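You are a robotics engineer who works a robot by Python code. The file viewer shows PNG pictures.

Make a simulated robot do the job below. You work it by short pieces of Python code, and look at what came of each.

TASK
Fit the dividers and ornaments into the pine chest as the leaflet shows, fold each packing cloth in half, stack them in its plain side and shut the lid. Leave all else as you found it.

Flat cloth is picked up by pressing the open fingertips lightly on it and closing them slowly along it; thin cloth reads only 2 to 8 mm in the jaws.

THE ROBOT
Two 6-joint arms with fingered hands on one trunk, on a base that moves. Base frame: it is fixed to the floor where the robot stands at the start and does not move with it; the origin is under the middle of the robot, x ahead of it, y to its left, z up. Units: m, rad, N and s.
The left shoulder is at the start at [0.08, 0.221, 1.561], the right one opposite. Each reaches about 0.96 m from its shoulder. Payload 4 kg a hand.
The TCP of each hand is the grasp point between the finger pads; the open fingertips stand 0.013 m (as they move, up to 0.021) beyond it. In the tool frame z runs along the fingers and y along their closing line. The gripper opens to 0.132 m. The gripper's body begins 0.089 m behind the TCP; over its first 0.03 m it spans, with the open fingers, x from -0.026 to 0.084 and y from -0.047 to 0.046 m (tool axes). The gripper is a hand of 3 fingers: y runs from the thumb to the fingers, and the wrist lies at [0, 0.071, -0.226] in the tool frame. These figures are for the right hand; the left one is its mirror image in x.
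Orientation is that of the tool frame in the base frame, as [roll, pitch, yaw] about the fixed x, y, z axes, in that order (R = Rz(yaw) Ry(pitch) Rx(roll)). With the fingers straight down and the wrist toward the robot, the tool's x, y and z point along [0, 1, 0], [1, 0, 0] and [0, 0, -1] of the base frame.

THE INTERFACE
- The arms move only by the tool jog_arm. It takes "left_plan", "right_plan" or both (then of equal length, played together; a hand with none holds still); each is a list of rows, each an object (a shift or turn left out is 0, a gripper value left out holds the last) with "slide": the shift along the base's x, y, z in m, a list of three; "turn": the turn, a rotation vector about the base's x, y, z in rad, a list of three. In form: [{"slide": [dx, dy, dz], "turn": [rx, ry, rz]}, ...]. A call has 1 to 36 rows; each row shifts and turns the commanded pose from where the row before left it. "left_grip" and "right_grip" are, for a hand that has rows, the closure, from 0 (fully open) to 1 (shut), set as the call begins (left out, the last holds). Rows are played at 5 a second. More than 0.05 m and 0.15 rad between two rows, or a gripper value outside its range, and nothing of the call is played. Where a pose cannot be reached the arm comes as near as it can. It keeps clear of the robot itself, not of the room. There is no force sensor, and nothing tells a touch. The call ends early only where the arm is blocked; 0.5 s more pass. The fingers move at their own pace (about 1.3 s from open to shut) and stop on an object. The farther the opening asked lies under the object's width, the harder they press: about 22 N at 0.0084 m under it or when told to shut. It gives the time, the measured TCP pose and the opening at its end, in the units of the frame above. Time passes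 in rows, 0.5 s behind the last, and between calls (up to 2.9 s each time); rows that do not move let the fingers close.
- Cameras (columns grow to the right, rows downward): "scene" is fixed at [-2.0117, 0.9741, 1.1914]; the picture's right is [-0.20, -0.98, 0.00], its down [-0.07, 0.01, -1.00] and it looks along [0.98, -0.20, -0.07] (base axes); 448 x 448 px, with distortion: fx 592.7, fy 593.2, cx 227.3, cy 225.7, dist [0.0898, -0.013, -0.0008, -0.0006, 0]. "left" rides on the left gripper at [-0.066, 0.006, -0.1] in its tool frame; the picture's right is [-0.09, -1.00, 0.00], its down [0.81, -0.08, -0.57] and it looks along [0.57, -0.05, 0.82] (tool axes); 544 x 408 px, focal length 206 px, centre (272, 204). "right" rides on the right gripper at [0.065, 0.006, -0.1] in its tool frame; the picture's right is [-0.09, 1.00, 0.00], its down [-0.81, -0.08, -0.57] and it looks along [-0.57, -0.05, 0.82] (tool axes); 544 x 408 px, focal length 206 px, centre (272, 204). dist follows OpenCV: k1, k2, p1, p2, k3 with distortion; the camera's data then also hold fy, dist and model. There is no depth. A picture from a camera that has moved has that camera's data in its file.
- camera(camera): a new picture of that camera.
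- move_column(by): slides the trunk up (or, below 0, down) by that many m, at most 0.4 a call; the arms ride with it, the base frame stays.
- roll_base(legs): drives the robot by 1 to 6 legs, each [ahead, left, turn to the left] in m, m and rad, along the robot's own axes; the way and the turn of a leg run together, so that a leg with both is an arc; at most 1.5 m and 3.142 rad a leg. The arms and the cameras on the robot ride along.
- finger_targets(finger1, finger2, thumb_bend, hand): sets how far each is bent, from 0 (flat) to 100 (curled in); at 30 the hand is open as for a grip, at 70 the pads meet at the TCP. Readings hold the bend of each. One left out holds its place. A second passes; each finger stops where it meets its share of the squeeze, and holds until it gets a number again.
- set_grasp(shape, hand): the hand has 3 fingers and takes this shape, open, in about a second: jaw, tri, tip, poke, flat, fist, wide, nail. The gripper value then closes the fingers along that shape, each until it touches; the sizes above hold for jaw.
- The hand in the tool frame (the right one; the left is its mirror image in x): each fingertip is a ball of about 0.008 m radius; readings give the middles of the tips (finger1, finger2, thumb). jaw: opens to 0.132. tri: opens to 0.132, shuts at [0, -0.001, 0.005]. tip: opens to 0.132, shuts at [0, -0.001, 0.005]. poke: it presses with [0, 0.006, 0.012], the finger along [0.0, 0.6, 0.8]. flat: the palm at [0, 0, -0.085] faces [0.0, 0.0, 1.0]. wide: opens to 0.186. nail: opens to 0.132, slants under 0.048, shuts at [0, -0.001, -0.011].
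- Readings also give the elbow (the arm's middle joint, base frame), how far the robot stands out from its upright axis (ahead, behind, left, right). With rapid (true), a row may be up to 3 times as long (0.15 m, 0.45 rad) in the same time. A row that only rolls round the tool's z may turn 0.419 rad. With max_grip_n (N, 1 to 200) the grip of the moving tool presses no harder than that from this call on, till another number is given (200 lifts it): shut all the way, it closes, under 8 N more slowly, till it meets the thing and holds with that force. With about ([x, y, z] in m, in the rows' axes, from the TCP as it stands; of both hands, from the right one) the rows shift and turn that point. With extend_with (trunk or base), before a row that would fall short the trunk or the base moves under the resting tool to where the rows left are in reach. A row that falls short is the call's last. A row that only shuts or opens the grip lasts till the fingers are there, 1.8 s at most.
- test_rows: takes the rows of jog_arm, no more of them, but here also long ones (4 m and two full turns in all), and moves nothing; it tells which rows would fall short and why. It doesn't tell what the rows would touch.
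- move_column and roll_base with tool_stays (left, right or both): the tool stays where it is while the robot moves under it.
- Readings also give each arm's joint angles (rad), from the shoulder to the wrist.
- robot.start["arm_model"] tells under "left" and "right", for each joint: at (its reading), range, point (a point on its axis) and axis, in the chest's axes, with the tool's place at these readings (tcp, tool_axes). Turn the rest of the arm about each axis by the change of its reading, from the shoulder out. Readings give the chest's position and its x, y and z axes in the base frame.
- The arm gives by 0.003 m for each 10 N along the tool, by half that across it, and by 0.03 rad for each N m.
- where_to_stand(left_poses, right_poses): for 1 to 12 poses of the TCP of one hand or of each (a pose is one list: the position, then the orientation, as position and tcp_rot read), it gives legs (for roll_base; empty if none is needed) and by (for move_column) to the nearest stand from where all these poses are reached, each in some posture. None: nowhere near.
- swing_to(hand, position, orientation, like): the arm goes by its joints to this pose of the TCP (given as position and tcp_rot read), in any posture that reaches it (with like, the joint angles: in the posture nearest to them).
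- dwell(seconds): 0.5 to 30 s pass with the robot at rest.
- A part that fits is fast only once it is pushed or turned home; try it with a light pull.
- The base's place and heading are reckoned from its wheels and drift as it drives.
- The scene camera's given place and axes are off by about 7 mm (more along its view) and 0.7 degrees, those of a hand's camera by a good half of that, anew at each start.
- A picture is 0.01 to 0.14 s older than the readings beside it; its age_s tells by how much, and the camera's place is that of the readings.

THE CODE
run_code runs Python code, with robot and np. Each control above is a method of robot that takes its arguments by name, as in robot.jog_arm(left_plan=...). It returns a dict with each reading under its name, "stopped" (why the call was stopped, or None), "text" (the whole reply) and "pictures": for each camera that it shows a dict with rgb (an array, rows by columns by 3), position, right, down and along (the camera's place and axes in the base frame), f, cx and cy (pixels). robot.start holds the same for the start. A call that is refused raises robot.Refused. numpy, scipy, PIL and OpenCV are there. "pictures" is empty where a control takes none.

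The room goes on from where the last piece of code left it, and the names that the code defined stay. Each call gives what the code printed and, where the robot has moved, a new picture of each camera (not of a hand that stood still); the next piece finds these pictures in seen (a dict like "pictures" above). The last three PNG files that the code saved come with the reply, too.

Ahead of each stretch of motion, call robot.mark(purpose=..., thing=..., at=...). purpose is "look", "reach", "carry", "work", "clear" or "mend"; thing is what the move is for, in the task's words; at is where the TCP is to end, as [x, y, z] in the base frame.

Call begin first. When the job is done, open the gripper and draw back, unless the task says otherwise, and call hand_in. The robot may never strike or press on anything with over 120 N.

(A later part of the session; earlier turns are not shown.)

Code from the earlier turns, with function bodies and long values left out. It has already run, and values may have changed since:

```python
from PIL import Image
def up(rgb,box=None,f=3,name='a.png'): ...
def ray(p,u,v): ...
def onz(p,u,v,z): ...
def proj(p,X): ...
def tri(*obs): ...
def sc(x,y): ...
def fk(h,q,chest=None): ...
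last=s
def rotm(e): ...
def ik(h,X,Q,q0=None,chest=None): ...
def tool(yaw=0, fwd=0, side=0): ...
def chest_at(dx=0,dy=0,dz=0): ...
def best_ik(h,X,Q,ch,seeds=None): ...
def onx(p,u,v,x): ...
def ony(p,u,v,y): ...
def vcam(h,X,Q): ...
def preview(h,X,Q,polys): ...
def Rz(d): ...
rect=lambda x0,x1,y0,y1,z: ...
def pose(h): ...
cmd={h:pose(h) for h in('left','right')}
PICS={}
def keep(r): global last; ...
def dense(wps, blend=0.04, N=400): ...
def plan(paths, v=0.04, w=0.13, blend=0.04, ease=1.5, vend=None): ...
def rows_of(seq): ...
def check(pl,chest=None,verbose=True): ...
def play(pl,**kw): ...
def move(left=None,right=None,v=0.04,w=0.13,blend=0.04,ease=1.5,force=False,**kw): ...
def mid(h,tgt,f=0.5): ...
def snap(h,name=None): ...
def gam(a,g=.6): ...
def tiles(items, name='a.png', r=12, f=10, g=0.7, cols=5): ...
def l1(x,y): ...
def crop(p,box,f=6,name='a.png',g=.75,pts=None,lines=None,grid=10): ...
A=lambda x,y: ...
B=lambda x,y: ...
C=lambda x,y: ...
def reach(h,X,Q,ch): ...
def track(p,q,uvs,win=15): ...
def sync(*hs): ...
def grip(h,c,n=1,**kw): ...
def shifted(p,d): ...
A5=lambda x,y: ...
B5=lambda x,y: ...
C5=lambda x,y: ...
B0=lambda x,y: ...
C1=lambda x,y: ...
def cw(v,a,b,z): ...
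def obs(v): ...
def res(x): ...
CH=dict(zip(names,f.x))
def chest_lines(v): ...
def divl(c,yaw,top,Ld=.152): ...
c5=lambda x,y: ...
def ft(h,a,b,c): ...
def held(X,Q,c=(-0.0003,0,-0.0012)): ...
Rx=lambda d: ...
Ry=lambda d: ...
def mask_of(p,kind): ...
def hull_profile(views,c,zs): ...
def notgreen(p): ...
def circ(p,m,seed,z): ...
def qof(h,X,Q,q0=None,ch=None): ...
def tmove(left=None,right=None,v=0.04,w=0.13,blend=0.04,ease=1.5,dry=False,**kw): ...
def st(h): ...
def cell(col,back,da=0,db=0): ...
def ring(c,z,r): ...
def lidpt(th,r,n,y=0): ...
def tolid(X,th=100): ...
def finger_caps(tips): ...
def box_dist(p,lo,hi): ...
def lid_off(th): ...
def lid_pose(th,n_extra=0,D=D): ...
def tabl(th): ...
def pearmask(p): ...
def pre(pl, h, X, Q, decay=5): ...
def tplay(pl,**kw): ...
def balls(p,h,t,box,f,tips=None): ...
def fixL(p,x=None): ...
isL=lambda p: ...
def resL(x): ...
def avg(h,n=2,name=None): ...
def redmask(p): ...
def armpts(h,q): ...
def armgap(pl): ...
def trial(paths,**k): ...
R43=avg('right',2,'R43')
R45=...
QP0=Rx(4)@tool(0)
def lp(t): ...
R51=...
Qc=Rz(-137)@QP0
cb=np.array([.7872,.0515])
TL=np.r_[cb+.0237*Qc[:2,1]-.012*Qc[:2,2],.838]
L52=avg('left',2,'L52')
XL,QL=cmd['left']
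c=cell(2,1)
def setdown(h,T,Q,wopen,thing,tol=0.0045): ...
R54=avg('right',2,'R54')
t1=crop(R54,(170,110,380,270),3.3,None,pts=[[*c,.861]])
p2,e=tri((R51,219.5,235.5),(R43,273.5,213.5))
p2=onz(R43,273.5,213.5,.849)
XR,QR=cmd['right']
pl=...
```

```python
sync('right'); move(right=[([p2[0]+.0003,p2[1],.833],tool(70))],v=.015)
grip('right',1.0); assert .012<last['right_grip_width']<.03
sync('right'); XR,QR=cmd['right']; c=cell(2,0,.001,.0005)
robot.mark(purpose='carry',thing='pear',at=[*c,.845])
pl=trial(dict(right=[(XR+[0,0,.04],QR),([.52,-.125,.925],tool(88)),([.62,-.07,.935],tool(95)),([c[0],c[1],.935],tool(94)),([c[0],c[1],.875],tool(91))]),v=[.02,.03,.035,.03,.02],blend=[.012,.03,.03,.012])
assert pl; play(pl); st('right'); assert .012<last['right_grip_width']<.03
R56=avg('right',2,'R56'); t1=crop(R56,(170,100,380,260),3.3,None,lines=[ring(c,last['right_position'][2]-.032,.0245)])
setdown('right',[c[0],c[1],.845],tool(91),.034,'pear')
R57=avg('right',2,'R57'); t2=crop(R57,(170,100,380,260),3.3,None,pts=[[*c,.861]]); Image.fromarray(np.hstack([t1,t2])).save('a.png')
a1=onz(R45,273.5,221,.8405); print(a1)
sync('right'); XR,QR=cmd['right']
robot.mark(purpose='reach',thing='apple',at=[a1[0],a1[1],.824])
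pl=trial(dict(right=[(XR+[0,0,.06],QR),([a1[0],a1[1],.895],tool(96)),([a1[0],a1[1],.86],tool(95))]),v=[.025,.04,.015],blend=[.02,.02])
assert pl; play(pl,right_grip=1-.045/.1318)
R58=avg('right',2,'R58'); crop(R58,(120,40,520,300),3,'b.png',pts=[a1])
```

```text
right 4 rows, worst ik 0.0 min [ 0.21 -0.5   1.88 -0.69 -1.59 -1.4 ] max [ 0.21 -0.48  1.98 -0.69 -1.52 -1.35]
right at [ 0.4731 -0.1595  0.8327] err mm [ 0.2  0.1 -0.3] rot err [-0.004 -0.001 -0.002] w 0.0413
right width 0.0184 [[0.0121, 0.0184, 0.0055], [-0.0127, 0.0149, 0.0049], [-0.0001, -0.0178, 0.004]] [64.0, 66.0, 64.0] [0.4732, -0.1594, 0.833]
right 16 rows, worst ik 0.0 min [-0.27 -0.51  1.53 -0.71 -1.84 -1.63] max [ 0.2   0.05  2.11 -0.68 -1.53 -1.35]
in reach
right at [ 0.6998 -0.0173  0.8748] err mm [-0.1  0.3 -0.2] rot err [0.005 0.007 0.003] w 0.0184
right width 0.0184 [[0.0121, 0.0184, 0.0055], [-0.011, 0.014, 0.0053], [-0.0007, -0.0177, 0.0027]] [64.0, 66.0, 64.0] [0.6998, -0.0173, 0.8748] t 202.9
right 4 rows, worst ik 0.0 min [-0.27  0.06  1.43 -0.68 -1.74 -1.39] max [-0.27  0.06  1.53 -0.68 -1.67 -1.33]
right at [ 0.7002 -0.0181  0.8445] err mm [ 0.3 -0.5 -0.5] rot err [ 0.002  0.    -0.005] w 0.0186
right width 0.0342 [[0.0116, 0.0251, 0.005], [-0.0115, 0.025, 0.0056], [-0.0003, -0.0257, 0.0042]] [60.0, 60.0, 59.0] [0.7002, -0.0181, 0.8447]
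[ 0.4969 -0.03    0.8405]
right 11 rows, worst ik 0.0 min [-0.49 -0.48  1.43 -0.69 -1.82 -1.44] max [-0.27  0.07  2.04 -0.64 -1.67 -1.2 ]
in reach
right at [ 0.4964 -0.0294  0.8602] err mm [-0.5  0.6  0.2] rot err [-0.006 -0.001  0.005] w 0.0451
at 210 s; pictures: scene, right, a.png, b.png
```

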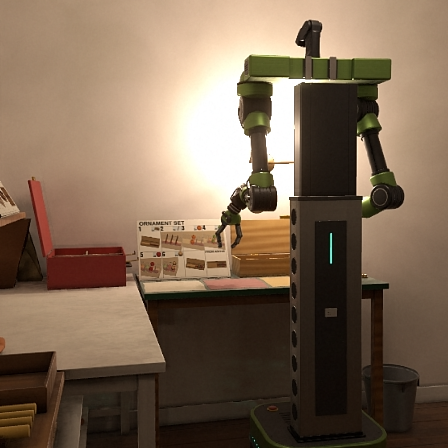

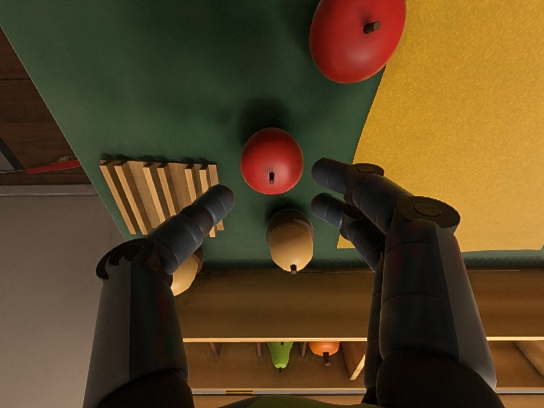

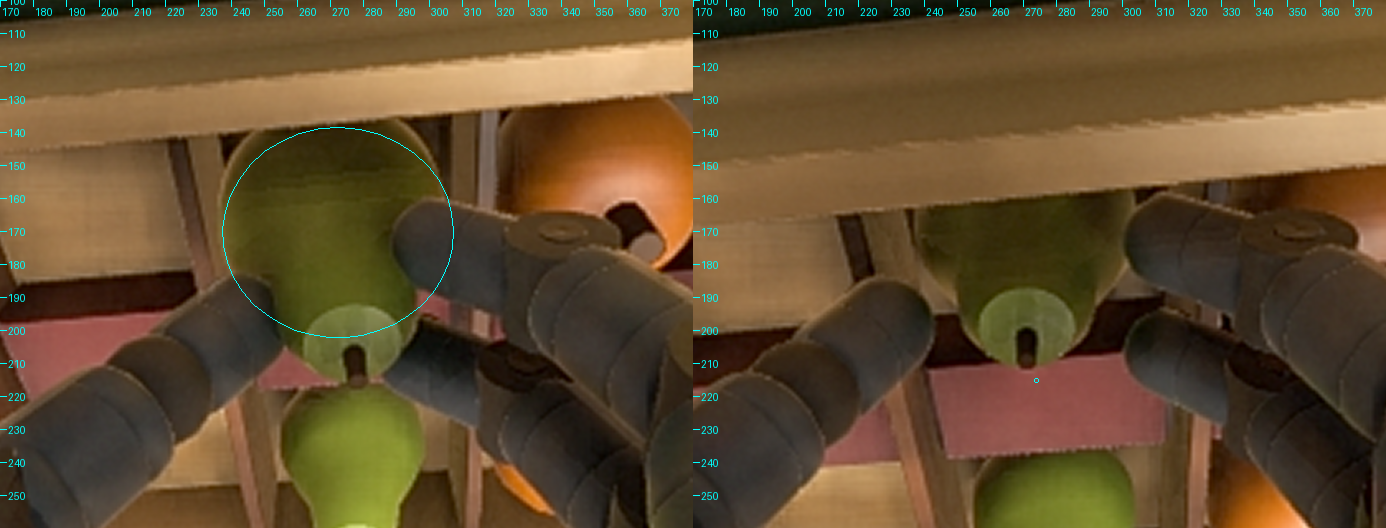

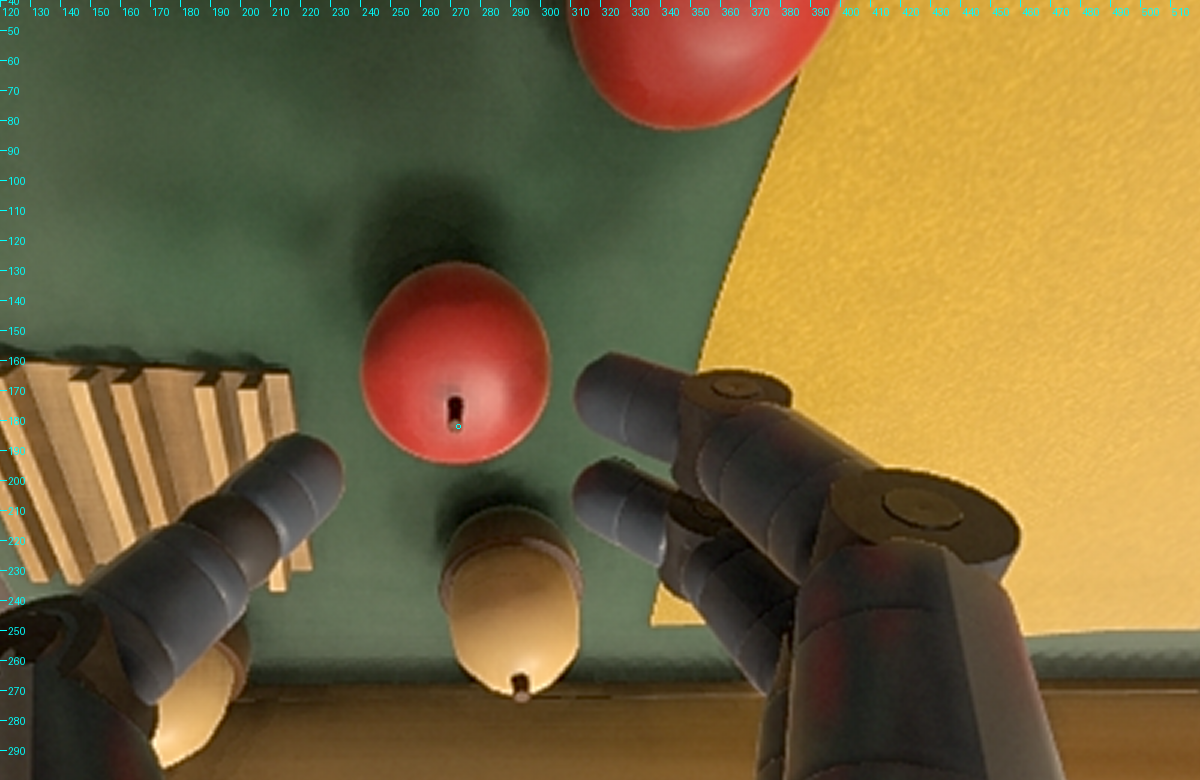

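```python
sync('right'); move(right=[([.4968,-.0303,.85],tool(95)),([.4968,-.0303,.8255],tool(95))],v=[.005,.012],blend=0,right_grip=1-.058/.1318)
grip('right',1.0); assert .03<last['right_grip_width']<.047
sync('right'); XR,QR=cmd['right']; c=cell(3,1)
robot.mark(purpose='carry',thing='apple',at=[*c,.841])
pl=trial(dict(right=[(XR+[0,0,.035],QR),([.51,-.04,.918],tool(101)),([.62,-.07,.925],tool(97)),([c[0],c[1],.925],tool(92)),([c[0],c[1],.875],tool(91))]),v=[.018,.03,.035,.035,.02],blend=[.012,.025,.03,.012])
assert pl; play(pl); st('right'); assert .03<last['right_grip_width']<.047
R59=avg('right',2,'R59'); crop(R59,(120,40,440,280),4,'a.png',lines=chest_lines(CH)+[ring(c,last['right_position'][2]-.0145,.0245),ring(c,.7915,.0245)])
```

```text
right 6 rows, worst ik 0.0 min [-0.5  -0.47  1.83 -0.65 -1.76 -1.2 ] max [-0.48 -0.45  1.95 -0.64 -1.68 -1.15]
right at [ 0.497  -0.0307  0.8256] err mm [ 0.2 -0.4  0.1] rot err [ 0.002 -0.002 -0.004] w 0.0571
right width 0.0394 [[0.0124, 0.0282, 0.0046], [-0.0125, 0.0275, 0.0057], [-0.0008, -0.0285, 0.0042]] [58.0, 59.0, 58.0] [0.4971, -0.0308, 0.8254]
right 16 rows, worst ik 0.0 min [-0.48 -0.48  1.23 -0.71 -1.77 -1.65] max [-0.08  0.28  2.11 -0.64 -1.57 -1.15]
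in reach
right at [ 0.7926 -0.086   0.875 ] err mm [0.2 0.2 0. ] rot err [ 0.001 -0.002  0.005] w 0.0
right width 0.0 [[0.0113, 0.003, 0.0037], [-0.0119, 0.0028, 0.0043], [-0.0005, -0.0037, 0.003]] [72.0, 72.0, 71.0] [0.7926, -0.086, 0.875] t 217.0
Traceback (most recent call last):
  File "code88", line 7, in <module>
    assert pl; play(pl); st('right'); assert .03<last['right_grip_width']<.047
                                             ^^^^^^^^^^^^^^^^^^^^^^^^^^^^^^^^^
AssertionError
at 217 s; pictures: scene, right
```

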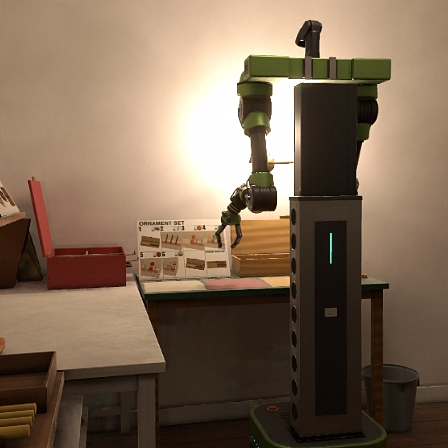

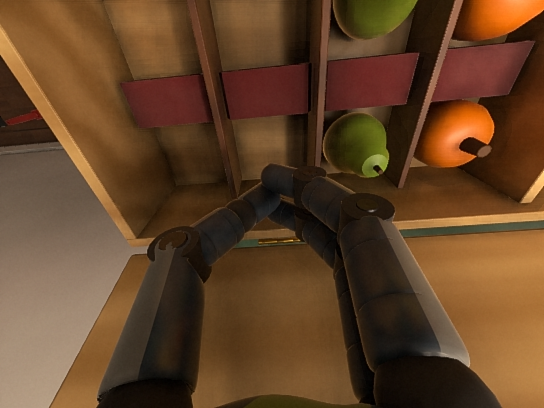

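```python
S3=avg('scene',3,'S3'); L60=avg('left',3,'L60')
crop(S3,(340,250,420,310),10,'a.png',g=.6); crop(L60,(0,150,200,408),4,'b.png',g=.55); crop(S3,(200,330,448,448),4,'c.png',g=.5)
```

```text
at 217 s; pictures: a.png, b.png, c.png
```

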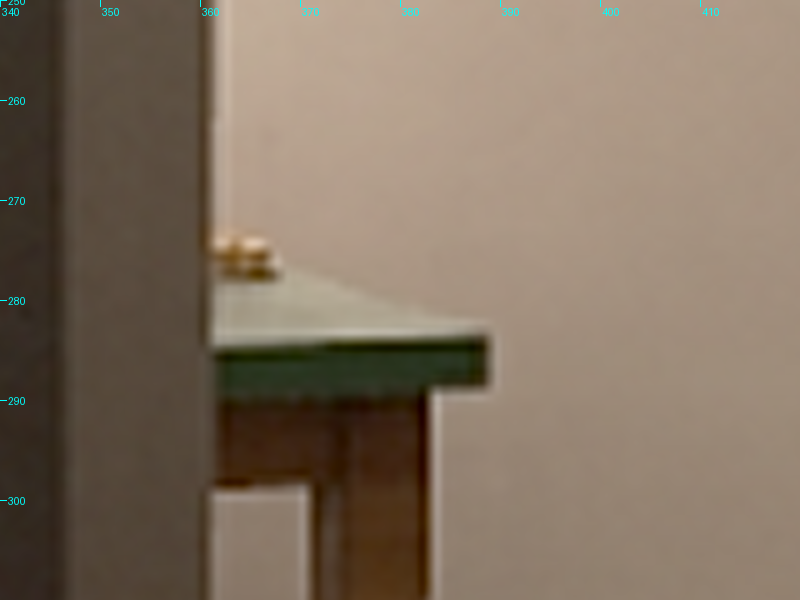

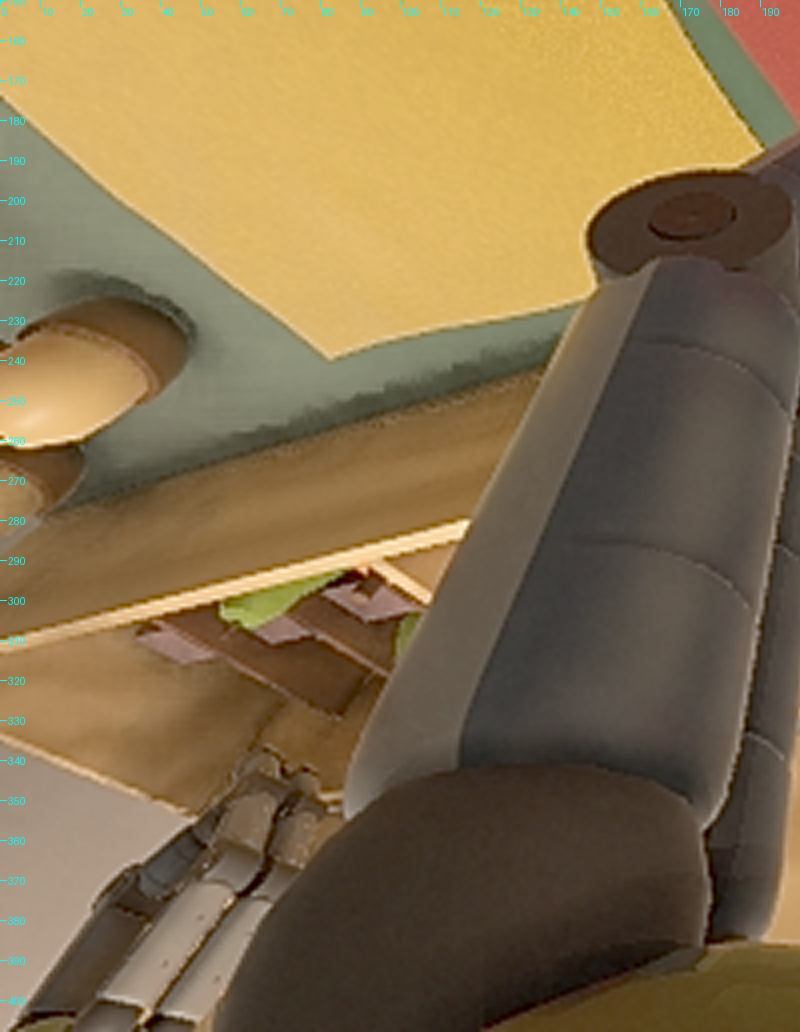

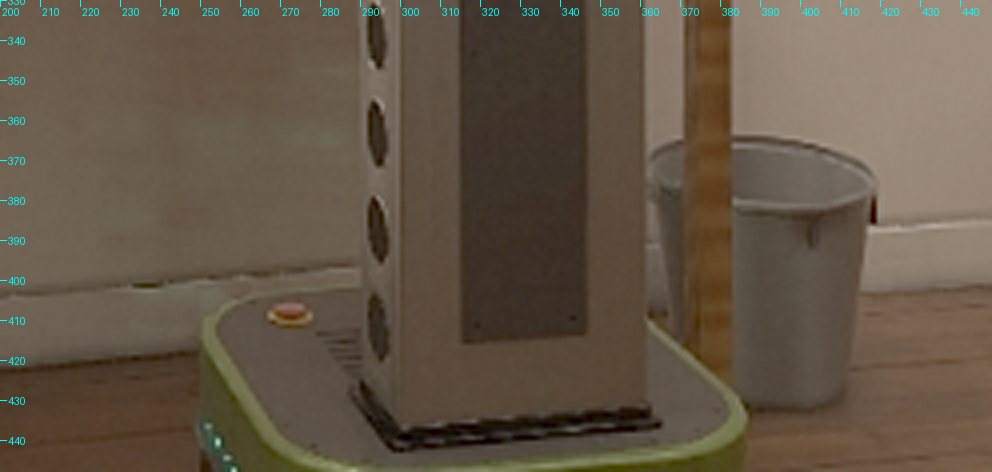

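```python
sync('right'); XR,QR=cmd['right']
robot.mark(purpose='mend',thing='apple',at=[.497,-.03,.91])
pl=trial(dict(right=[(XR+[-.005,0,.04],QR),([.497,-.035,.915],tool(100))]),v=[.025,.04],blend=[.02])
play(pl,right_grip=1-.06/.1318)
R60=avg('right',2,'R60'); crop(R60,(0,0,544,408),2.4,'a.png',pts=[[.4968,-.0303,.84]],grid=20)
```

```text
right 11 rows, worst ik 0.0 min [-0.48 -0.51  1.24 -0.71 -1.8  -1.6 ] max [-0.08  0.28  2.14 -0.68 -1.57 -1.37]
in reach
right at [ 0.4963 -0.0352  0.9158] err mm [-0.7 -0.2  0.8] rot err [-0.005 -0.003 -0.01 ] w 0.0597
at 220 s; pictures: scene, right, a.png
```

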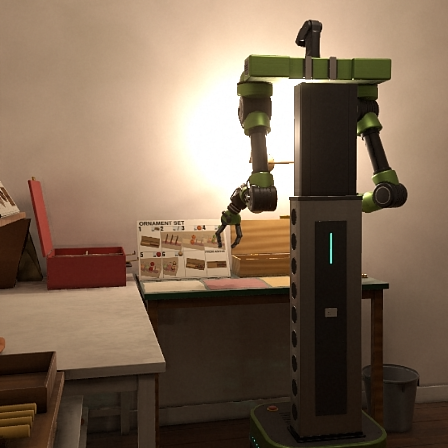

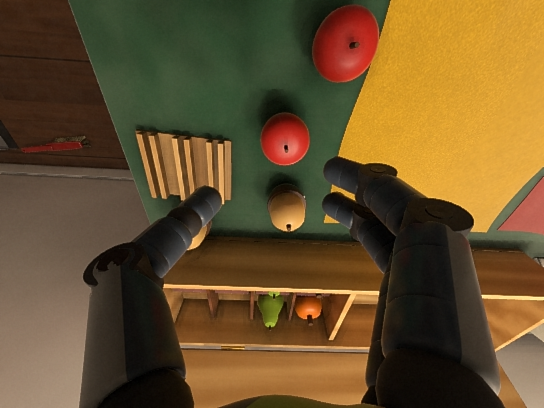

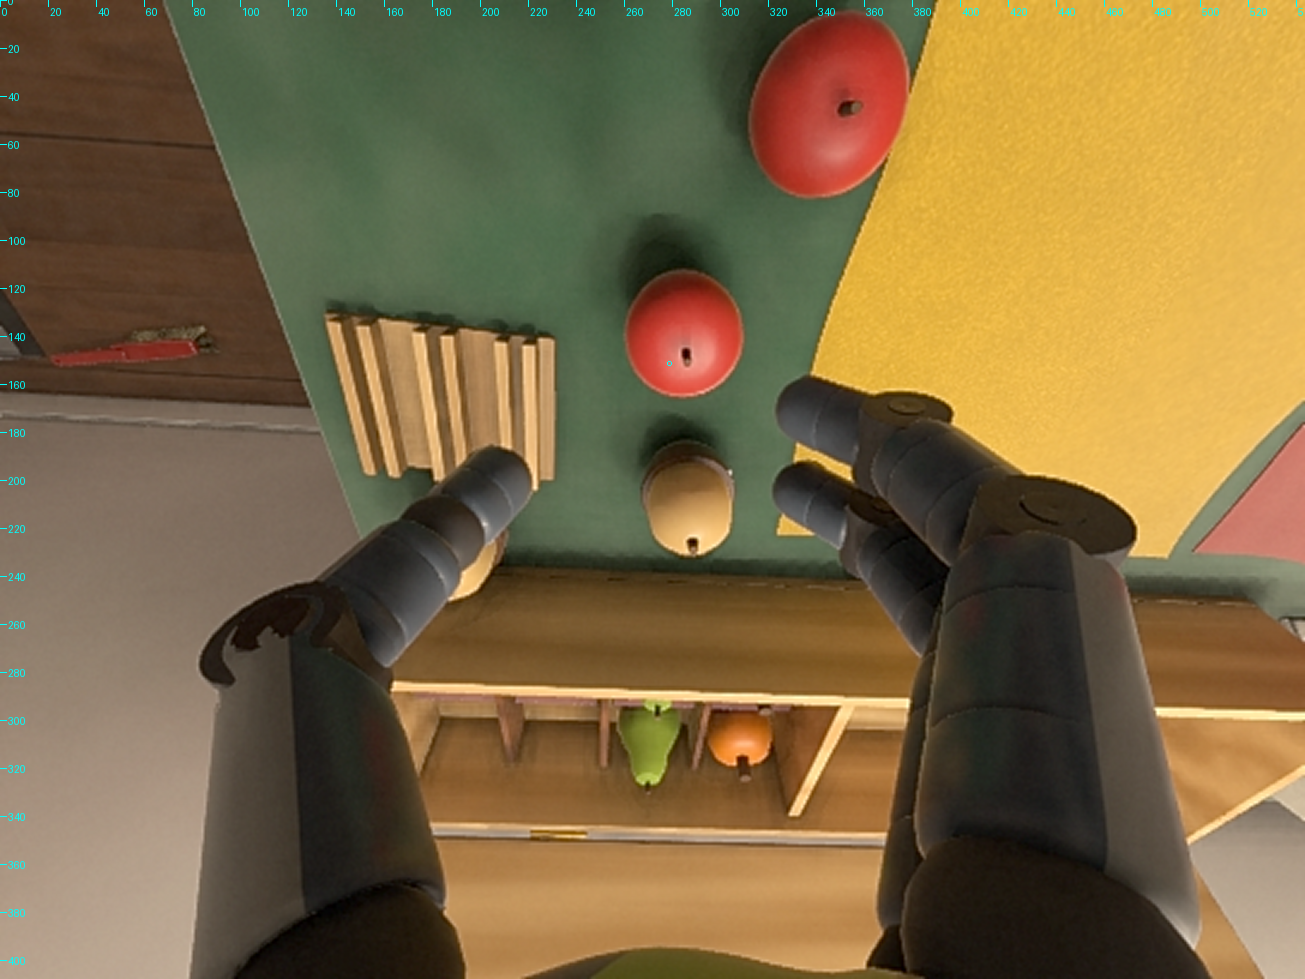

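```python
a1=onz(R60,286,151,.84); a2=onz(R60,356,44,.84); print(a1,a2)
sync('right'); robot.mark(purpose='mend',thing='apple',at=[a1[0],a1[1],.8215])
move(right=[([a1[0],a1[1],.87],tool(96)),([a1[0],a1[1],.8212],tool(95))],v=[.02,.014],blend=.01)
grip('right',1.0); assert .03<last['right_grip_width']<.047
R61=avg('right',2,'R61')
sync('right'); XR,QR=cmd['right']; c=cell(3,1)
robot.mark(purpose='carry',thing='apple',at=[*c,.841])
move(right=[(XR+[0,0,.02],QR)],v=.01); st('right')
R62=avg('right',2,'R62')
t1=crop(R61,(190,120,360,260),4,None); t2=crop(R62,(190,120,360,260),4,None); Image.fromarray(np.hstack([t1,t2])).save('a.png')
```

```text
[ 0.4959 -0.0243  0.84  ] [0.4188 0.0141 0.84  ]
right 8 rows, worst ik 0.0 min [-0.51 -0.51  1.81 -0.69 -1.82 -1.36] max [-0.48 -0.44  2.13 -0.63 -1.68 -1.12]
right at [ 0.4972 -0.0238  0.8211] err mm [ 1.3  0.5 -0.1] rot err [0.001 0.005 0.007] w 0.0597
right width 0.0394 [[0.0118, 0.0286, 0.0056], [-0.0117, 0.0273, 0.0052], [0.0002, -0.0286, 0.0046]] [58.0, 58.0, 57.0] [0.4966, -0.0237, 0.8207]
right 4 rows, worst ik 0.0 min [-0.51 -0.45  1.81 -0.63 -1.73 -1.16] max [-0.51 -0.43  1.88 -0.63 -1.68 -1.13]
right at [ 0.4968 -0.0239  0.84  ] err mm [ 0.2 -0.2 -0.7] rot err [-0.001 -0.     0.   ] w 0.0398
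right width 0.0398 [[0.0115, 0.0278, 0.0046], [-0.0117, 0.0273, 0.0052], [0.0002, -0.0286, 0.0046]] [58.0, 59.0, 57.0] [0.4968, -0.0239, 0.84] t 224.6
at 225 s; pictures: scene, right, a.png
```

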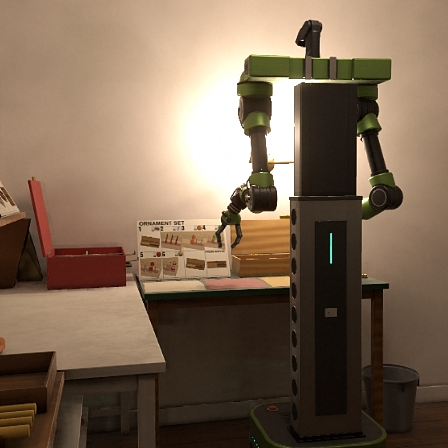

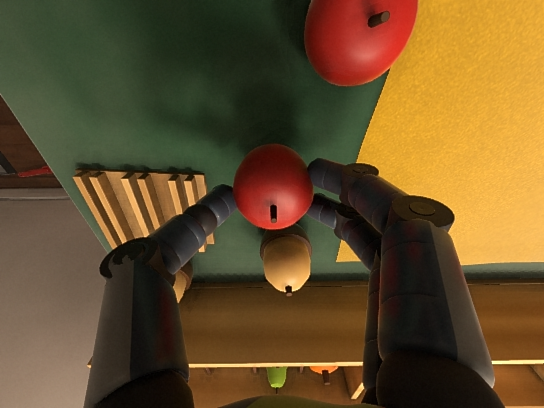

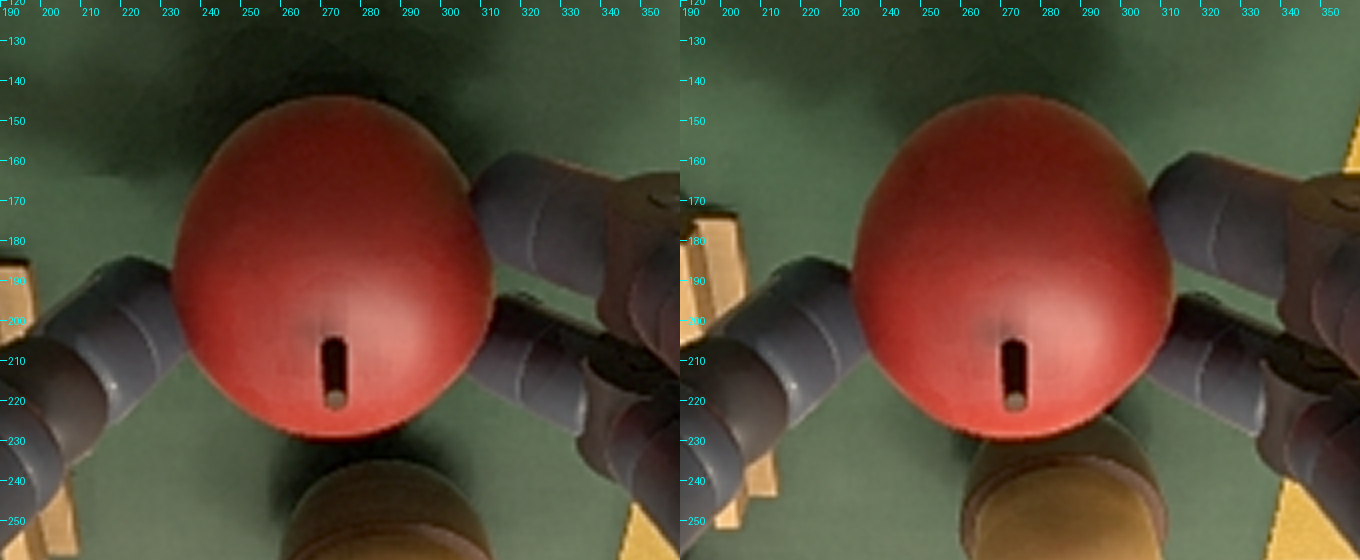

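```python
sync('right'); XR,QR=cmd['right']
pl=trial(dict(right=[(XR+[0,0,.03],QR),([.51,-.035,.918],tool(101)),([.62,-.07,.922],tool(97)),([c[0],c[1],.922],tool(92)),([c[0],c[1],.87],tool(91))]),v=[.018,.028,.03,.03,.018],blend=[.012,.025,.03,.012])
assert pl; play(pl); st('right'); assert .03<last['right_grip_width']<.047
R63=avg('right',2,'R63'); t1=crop(R63,(170,100,380,260),3.3,None,lines=chest_lines(CH)+[ring(c,last['right_position'][2]-.0095,.0245)])
setdown('right',[c[0],c[1],.8405],tool(91),.05,'apple')
R64=avg('right',2,'R64'); t2=crop(R64,(170,100,380,260),3.3,None,pts=[[*c,.8515]]); Image.fromarray(np.hstack([t1,t2])).save('a.png')
```

```text
right 18 rows, worst ik 0.0 min [-0.51 -0.47  1.21 -0.71 -1.79 -1.65] max [-0.08  0.29  2.1  -0.63 -1.56 -1.16]
in reach
right at [ 0.7926 -0.0858  0.8705] err mm [0.2 0.4 0.5] rot err [0.002 0.003 0.003] w 0.0398
right width 0.0398 [[0.0115, 0.0278, 0.0046], [-0.0117, 0.0273, 0.0052], [0.0002, -0.0286, 0.0046]] [58.0, 59.0, 57.0] [0.7926, -0.0858, 0.8705] t 228.9
right 5 rows, worst ik 0.0 min [-0.08  0.28  1.1  -0.7  -1.56 -1.49] max [-0.08  0.3   1.22 -0.69 -1.48 -1.42]
right at [ 0.7929 -0.0866  0.8402] err mm [ 0.5 -0.4 -0.3] rot err [-0.    -0.005 -0.007] w 0.0398
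right width 0.0493 [[0.0118, 0.0319, 0.0062], [-0.0118, 0.0327, 0.0063], [0.0, -0.0341, 0.004]] [55.0, 56.0, 54.0] [0.7928, -0.0864, 0.8402]
at 232 s; pictures: scene, right, a.png
```

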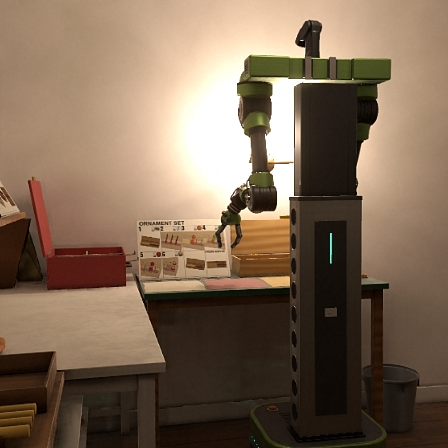

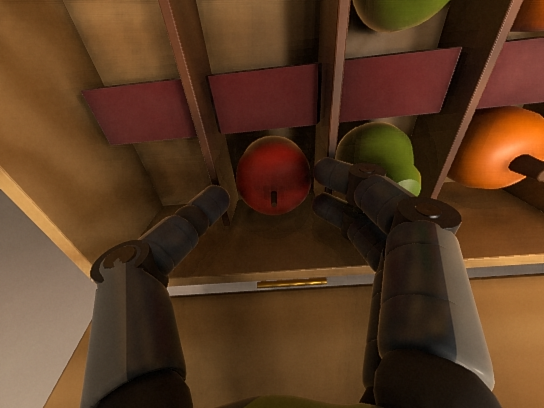

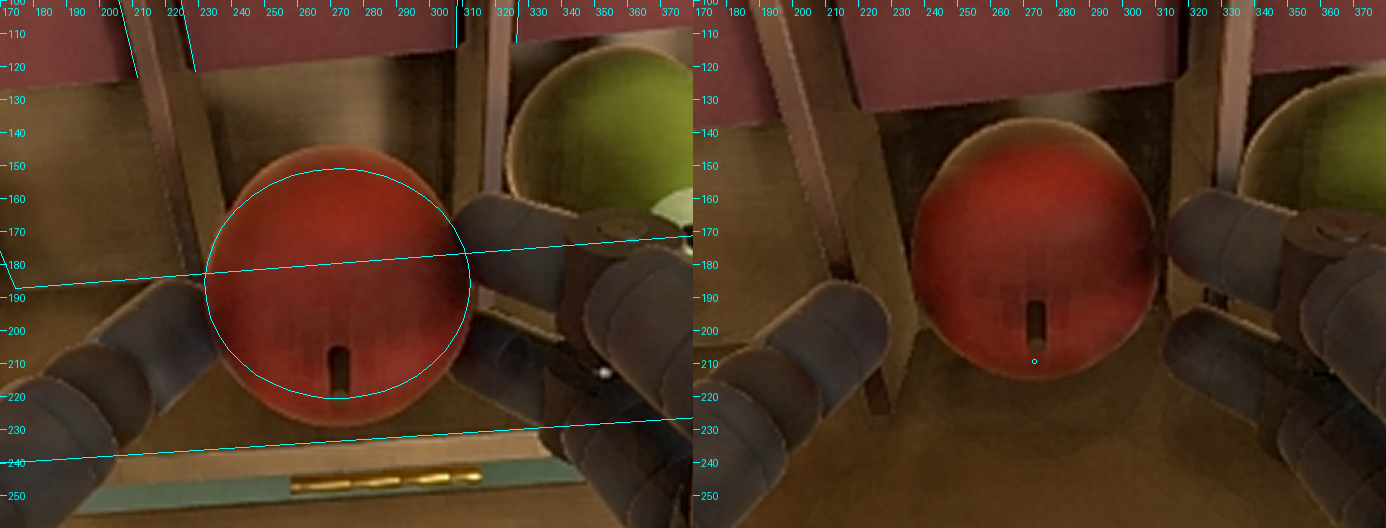

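```python
print(CH)
print(pose('right'), pose('left'))
print(last['text'] if isinstance(last,dict) and 'text' in last else last)
```

```text
{'x0': np.float64(0.6700004533134505), 'y0': np.float64(-0.18906603159618252), 'yaw': np.float64(0.015296119680800344), 'W': np.float64(0.15495103721122847), 'Ly': np.float64(0.27107726068534244), 'zf': np.float64(0.7902105665425387), 'zr': np.float64(0.8667944616680074), 'ra': np.float64(0.06303577742896817), 'rb': np.float64(0.09274360879249295), 'zt': np.float64(0.8133752724337672), 's3': np.float64(0.06606409793076948), 's2': np.float64(0.1357733916728088), 's1': np.float64(0.2050953401874074), 'm': np.float64(0.006383735403838598), 'zp': np.float64(0.857089601548929), 't': np.float64(0.008258170559550597)}
(array([ 0.7928, -0.0864,  0.8402]), array([[-0.9999, -0.0126,  0.005 ],
       [-0.0126,  0.9999, -0.0003],
       [-0.005 , -0.0004, -1.    ]])) (array([0.5499, 0.4409, 0.9448]), array([[ 0.9056, -0.4241, -0.001 ],
       [-0.4241, -0.9056, -0.0068],
       [ 0.002 ,  0.0066, -1.    ]]))
clock: 231.6
left_position: [0.5499, 0.4409, 0.9448]
left_tcp_rot: [3.135, -0.002, -0.438]
left_grip_width: 0.0451
left_shape: fingers
left_bend: [70.0, 70.0, 44.0]
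left_fingertips: [[-0.0121, 0.0076, 0.0067], [0.0122, 0.008, 0.0055], [0.0001, -0.0508, 0.0041]]
left_joint angles: [-0.047, -0.485, 0.0, 2.211, -0.635, -1.449, -1.97]
left_elbow: [0.175, 0.395, 1.156]
right_position: [0.7928, -0.0864, 0.8402]
right_tcp_rot: [3.142, 0.005, -3.129]
right_grip_width: 0.0493
right_shape: jaw
right_bend: [55.0, 56.0, 54.0]
right_fingertips: [[0.0118, 0.0319, 0.0062], [-0.0118, 0.0327, 0.0063], [0.0, -0.0341, 0.004]]
right_joint angles: [-0.08, 0.286, 0.0, 1.131, -0.7, -1.492, -1.415]
right_elbow: [0.458, -0.042, 1.156]
right joints allow a turn about the tool's z of: [4.712, -1.396]
trunk travel left (down, up): [-0.758, 0.082]
robot x, y, heading: [0.2337, 0.1662, -0.0]
stands out: [0.6, 0.29, 0.35, 0.32]
chest position: [0.2387, 0.1674, 1.5053]
chest axes: [[1.0, -0.0007, -0.0015], [0.0007, 1.0, -0.0001], [0.0015, 0.0001, 1.0]]
at 232 s; pictures: none, as the robot has not moved
```

```python
pr=avg('right',2,'R100'); pl_=avg('left',2,'L100')
crop(pr,(0,0,544,408),2,'a.png',grid=50)
crop(pl_,(0,0,544,408),2,'b.png',grid=50)
ps=avg('scene',1,'S100'); crop(ps,(0,0,448,448),2,'c.png',grid=50)
print([k for k in PICS])
```

```text
['L1', 'R1', 'S1', 'L0', 'R0', 'S0', 'R2', 'L2', 'R3', 'R4', 'R5', 'R6', 'R7', 'R8', 'R9', 'R10', 'R11', 'R12', 'R13', 'R14', 'R15', 'R16', 'R17', 'R18', 'R19', 'R20', 'R21', 'S2', 'R22', 'R23', 'R24', 'R25', 'R26', 'R27', 'R28', 'R29', 'R30', 'R31', 'R32', 'R33', 'R34', 'L34', 'R35', 'L35', 'R36', 'L36', 'L37', 'L38', 'R39', 'R40', 'R41', 'R42', 'R43', 'R44', 'R45', 'L45', 'L46', 'L47', 'L48', 'R49', 'R50', 'L51', 'R51', 'L52', 'R53', 'L53', 'R54', 'R55', 'R56', 'R57', 'R58', 'S3', 'L60', 'R60', 'R61', 'R62', 'R63', 'R64', 'R100', 'L100', 'S100']
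at 232 s; pictures: a.png, b.png, c.png
```

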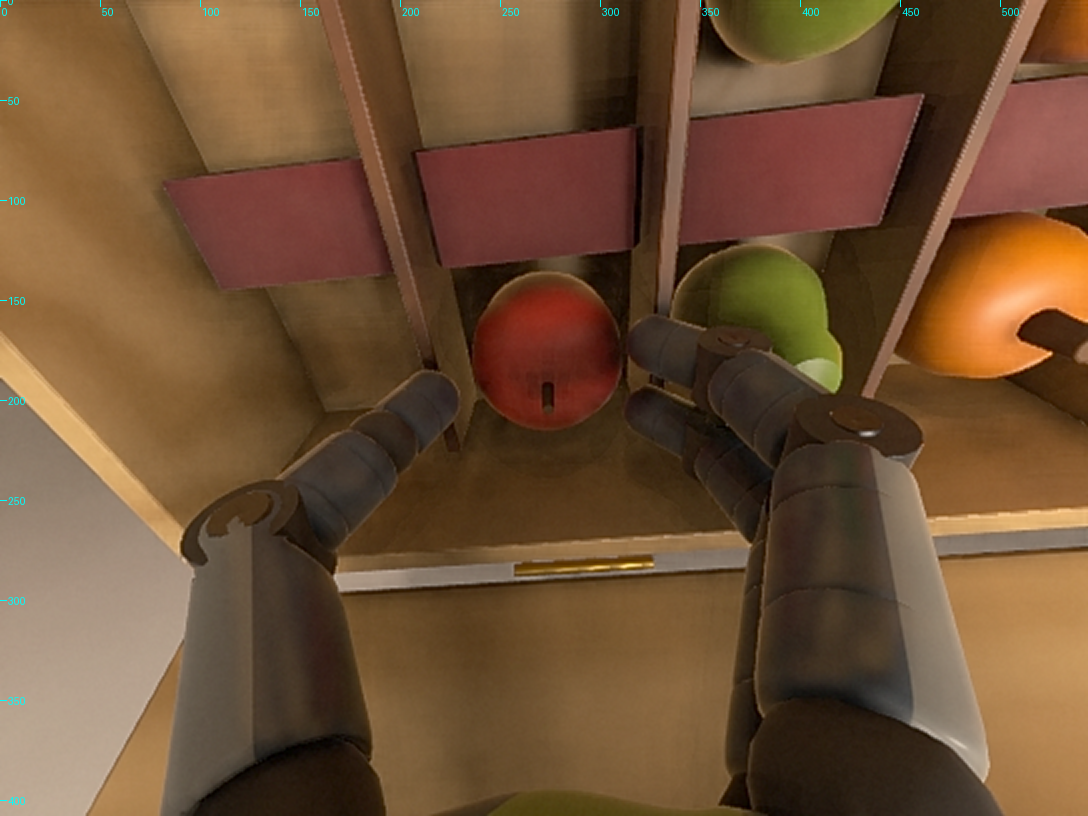

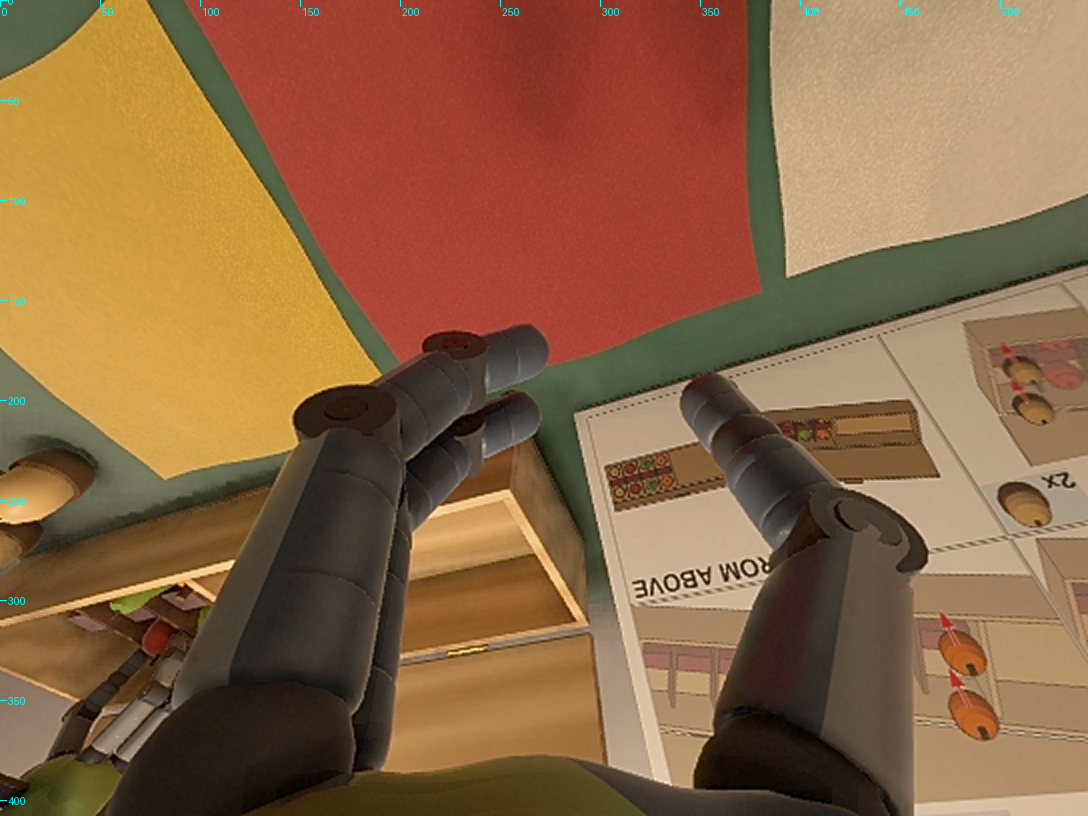

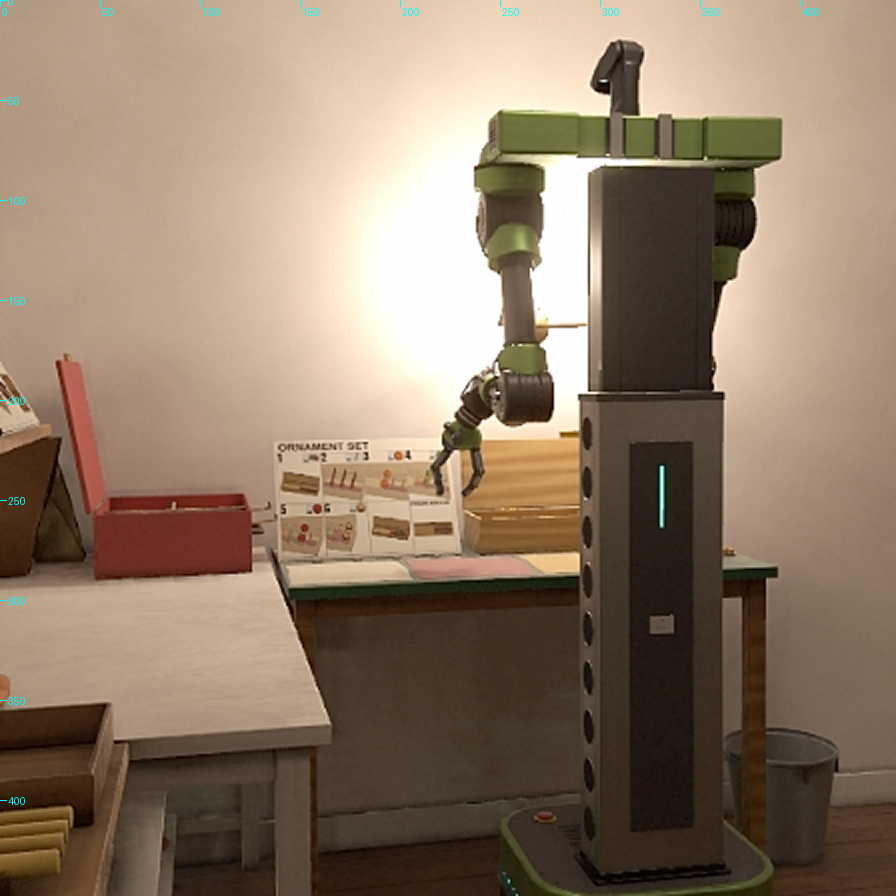

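```python
sync()
A2=np.array([0.4188,0.0141])
X0,Q0=pose('right')
for yw in (91,110,130,150):
    print(yw, qof('right',[*A2,.821],tool(yw)), qof('right',[*A2,.92],tool(yw)))
    pl=trial(dict(right=[(X0+[0,0,.085],tool(91)),([.50,0,.925],tool(yw)),([*A2,.88],tool(yw)),([*A2,.821],tool(yw))]),v=.045,blend=.04)
    if pl: print(len(pl['right']), armgap(pl))
```

```text
91 (array([-0.93, -0.52,  1.86, -0.43, -1.9 , -0.69]), np.float64(0.0)) (array([-0.76, -0.65,  2.19, -0.5 , -1.92, -0.93]), np.float64(0.037))
right 14 rows, worst ik 0.0193 min [-0.93 -0.58  1.1  -0.71 -1.92 -1.59] max [-0.08  0.3   2.11 -0.43 -1.48 -0.69]
['right hand would fall short: row 11 (row 11: joint 5 at its end (1 is at the shoulder); short by 0.011 m and 0.0 rad; another posture of the arm reaches the last pose; with extend_with the robot looks for a place from which the rows are in reach)']
110 (array([-1.03, -0.56,  1.88, -0.53, -1.78, -0.88]), np.float64(0.0)) (array([-0.96, -0.64,  2.21, -0.58, -1.92, -1.07]), np.float64(0.0126))
right 14 rows, worst ik 0.0 min [-1.03 -0.59  1.1  -0.71 -1.88 -1.65] max [-0.08  0.3   2.14 -0.53 -1.48 -0.88]
in reach
15 0.31
130 (array([-1.12, -0.61,  1.9 , -0.63, -1.61, -1.08]), np.float64(0.0)) (array([-1.11, -0.68,  2.23, -0.65, -1.82, -1.23]), np.float64(0.0))
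right 14 rows, worst ik 0.0 min [-1.12 -0.65  1.1  -0.7  -1.7  -1.77] max [-0.08  0.3   2.18 -0.63 -1.48 -1.08]
in reach
15 0.322
150 (array([-1.17, -0.67,  1.93, -0.7 , -1.41, -1.28]), np.float64(0.0)) (array([-1.17, -0.75,  2.26, -0.69, -1.6 , -1.44]), np.float64(0.0))
right 15 rows, worst ik 0.0 min [-1.17 -0.71  1.1  -0.7  -1.67 -1.97] max [-0.08  0.3   2.21 -0.64 -1.31 -1.28]
in reach
16 0.341
at 232 s; pictures: scene
```

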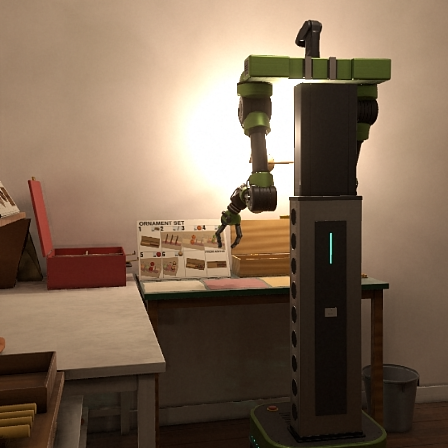

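```python
sync()
robot.mark(purpose='clear',thing='apple ornament',at=[float(X0[0]),float(X0[1]),.925])
pl=trial(dict(right=[(X0+[0,0,.045],tool(91))]),v=.03,blend=.0)
robot.mark(purpose='reach',thing='apple ornament',at=[*map(float,A2),.821])
pl=trial(dict(right=[(X0+[0,0,.09],tool(91)),([.47,0.005,.925],tool(120)),([*A2,.868],tool(120))]),v=[.03,.045,.035],blend=.04)
play(pl)
p=avg('right',2,'R101')
crop(p,(172,60,372,260),5,'a.png',lines=[ring([*A2],.805,.0245),ring([*A2],.78,.012)],pts=[[*A2,.835]])
```

```text
right 4 rows, worst ik 0.0 min [-0.08  0.28  1.1  -0.7  -1.6  -1.51] max [-0.08  0.3   1.27 -0.7  -1.48 -1.41]
in reach
right 14 rows, worst ik 0.0 min [-1.07 -0.62  1.1  -0.71 -1.8  -1.69] max [-0.08  0.3   2.18 -0.6  -1.48 -1.05]
in reach
right at [0.418  0.0136 0.8684] err mm [-0.8 -0.5  0.4] rot err [ 0.004  0.    -0.002] w 0.049
at 235 s; pictures: scene, right, a.png
```

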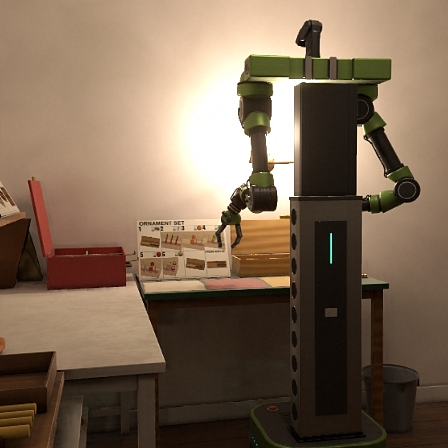

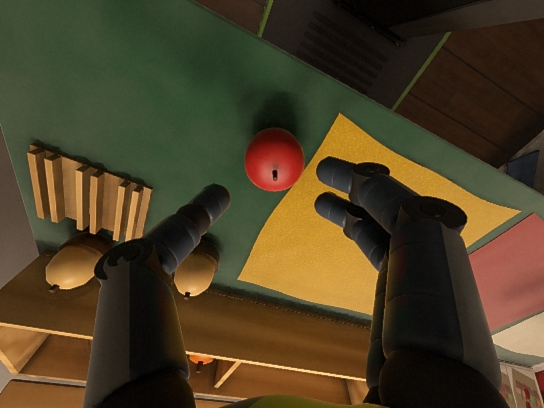

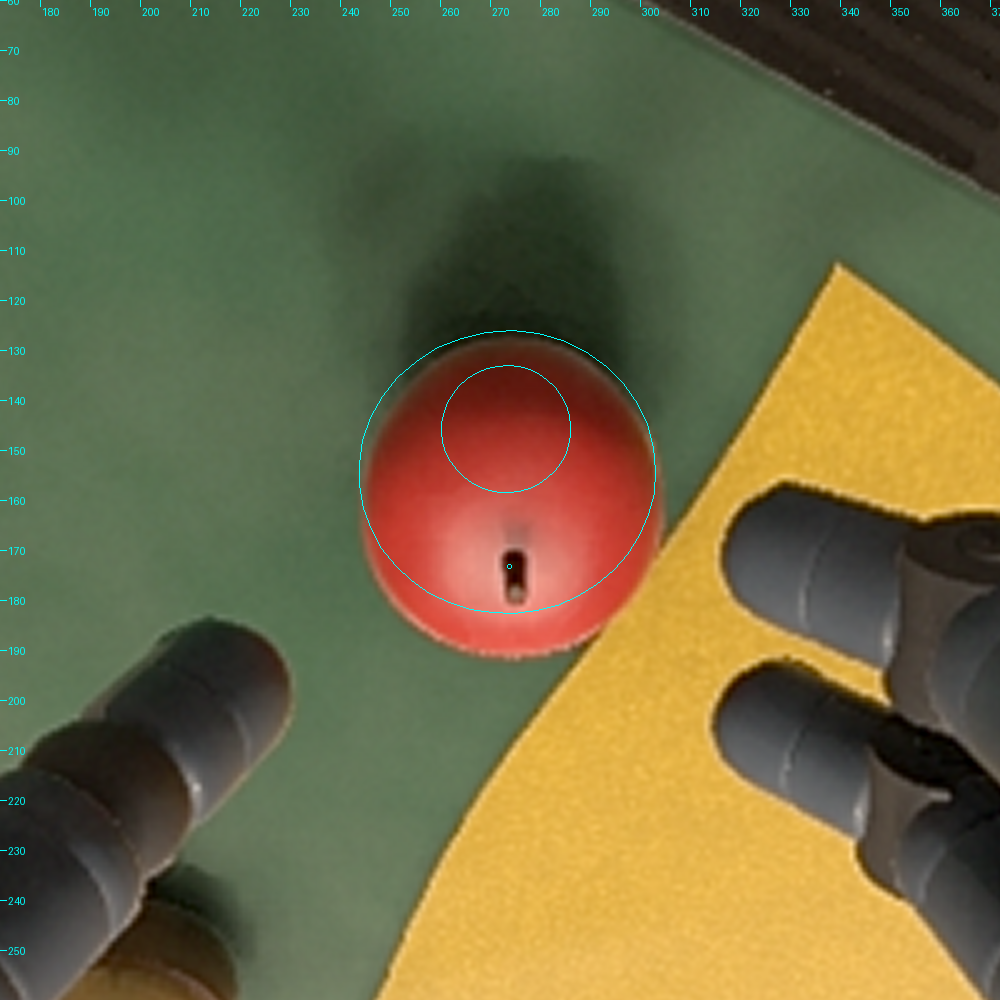

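```python
Q=tool(120)
move(right=[([*A2,.821],Q)],v=.018,blend=0,right_grip=1-.06/.1318)
grip('right',1.0,n=1)
robot.mark(purpose='carry',thing='apple ornament',at=[*map(float,cell(3,0)),.8405])
move(right=[([*A2,.845],Q)],v=.012,blend=0,ease=1)
st('right')
p=avg('right',2,'R102')
X,_=pose('right')
crop(p,(172,80,372,280),5,'a.png',lines=[ring(X[:2],X[2]-.016,.0245)],pts=[[*X[:2],X[2]+.014]])
```

```text
right 5 rows, worst ik 0.0 min [-1.07 -0.62  1.89 -0.6  -1.8  -1.06] max [-1.07 -0.58  2.05 -0.58 -1.7  -0.99]
right at [0.4179 0.0134 0.8212] err mm [-0.9 -0.7  0.2] rot err [ 0.003  0.002 -0.002] w 0.0598
right width 0.04 [[0.0119, 0.0277, 0.0048], [-0.012, 0.0283, 0.0053], [-0.0004, -0.0276, 0.0048]] [58.0, 57.0, 58.0] [0.4181, 0.0133, 0.8211]
right 4 rows, worst ik 0.0 min [-1.07 -0.6   1.89 -0.59 -1.75 -1.02] max [-1.07 -0.58  1.97 -0.58 -1.7  -0.99]
right at [0.4178 0.0131 0.8453] err mm [-1.  -1.   0.3] rot err [ 0.003  0.002 -0.002] w 0.0404
right width 0.0404 [[0.0119, 0.0277, 0.0048], [-0.012, 0.0283, 0.0053], [-0.0004, -0.0276, 0.0048]] [58.0, 57.0, 58.0] [0.4178, 0.0131, 0.8453] t 239.2
at 239 s; pictures: scene, right, a.png
```

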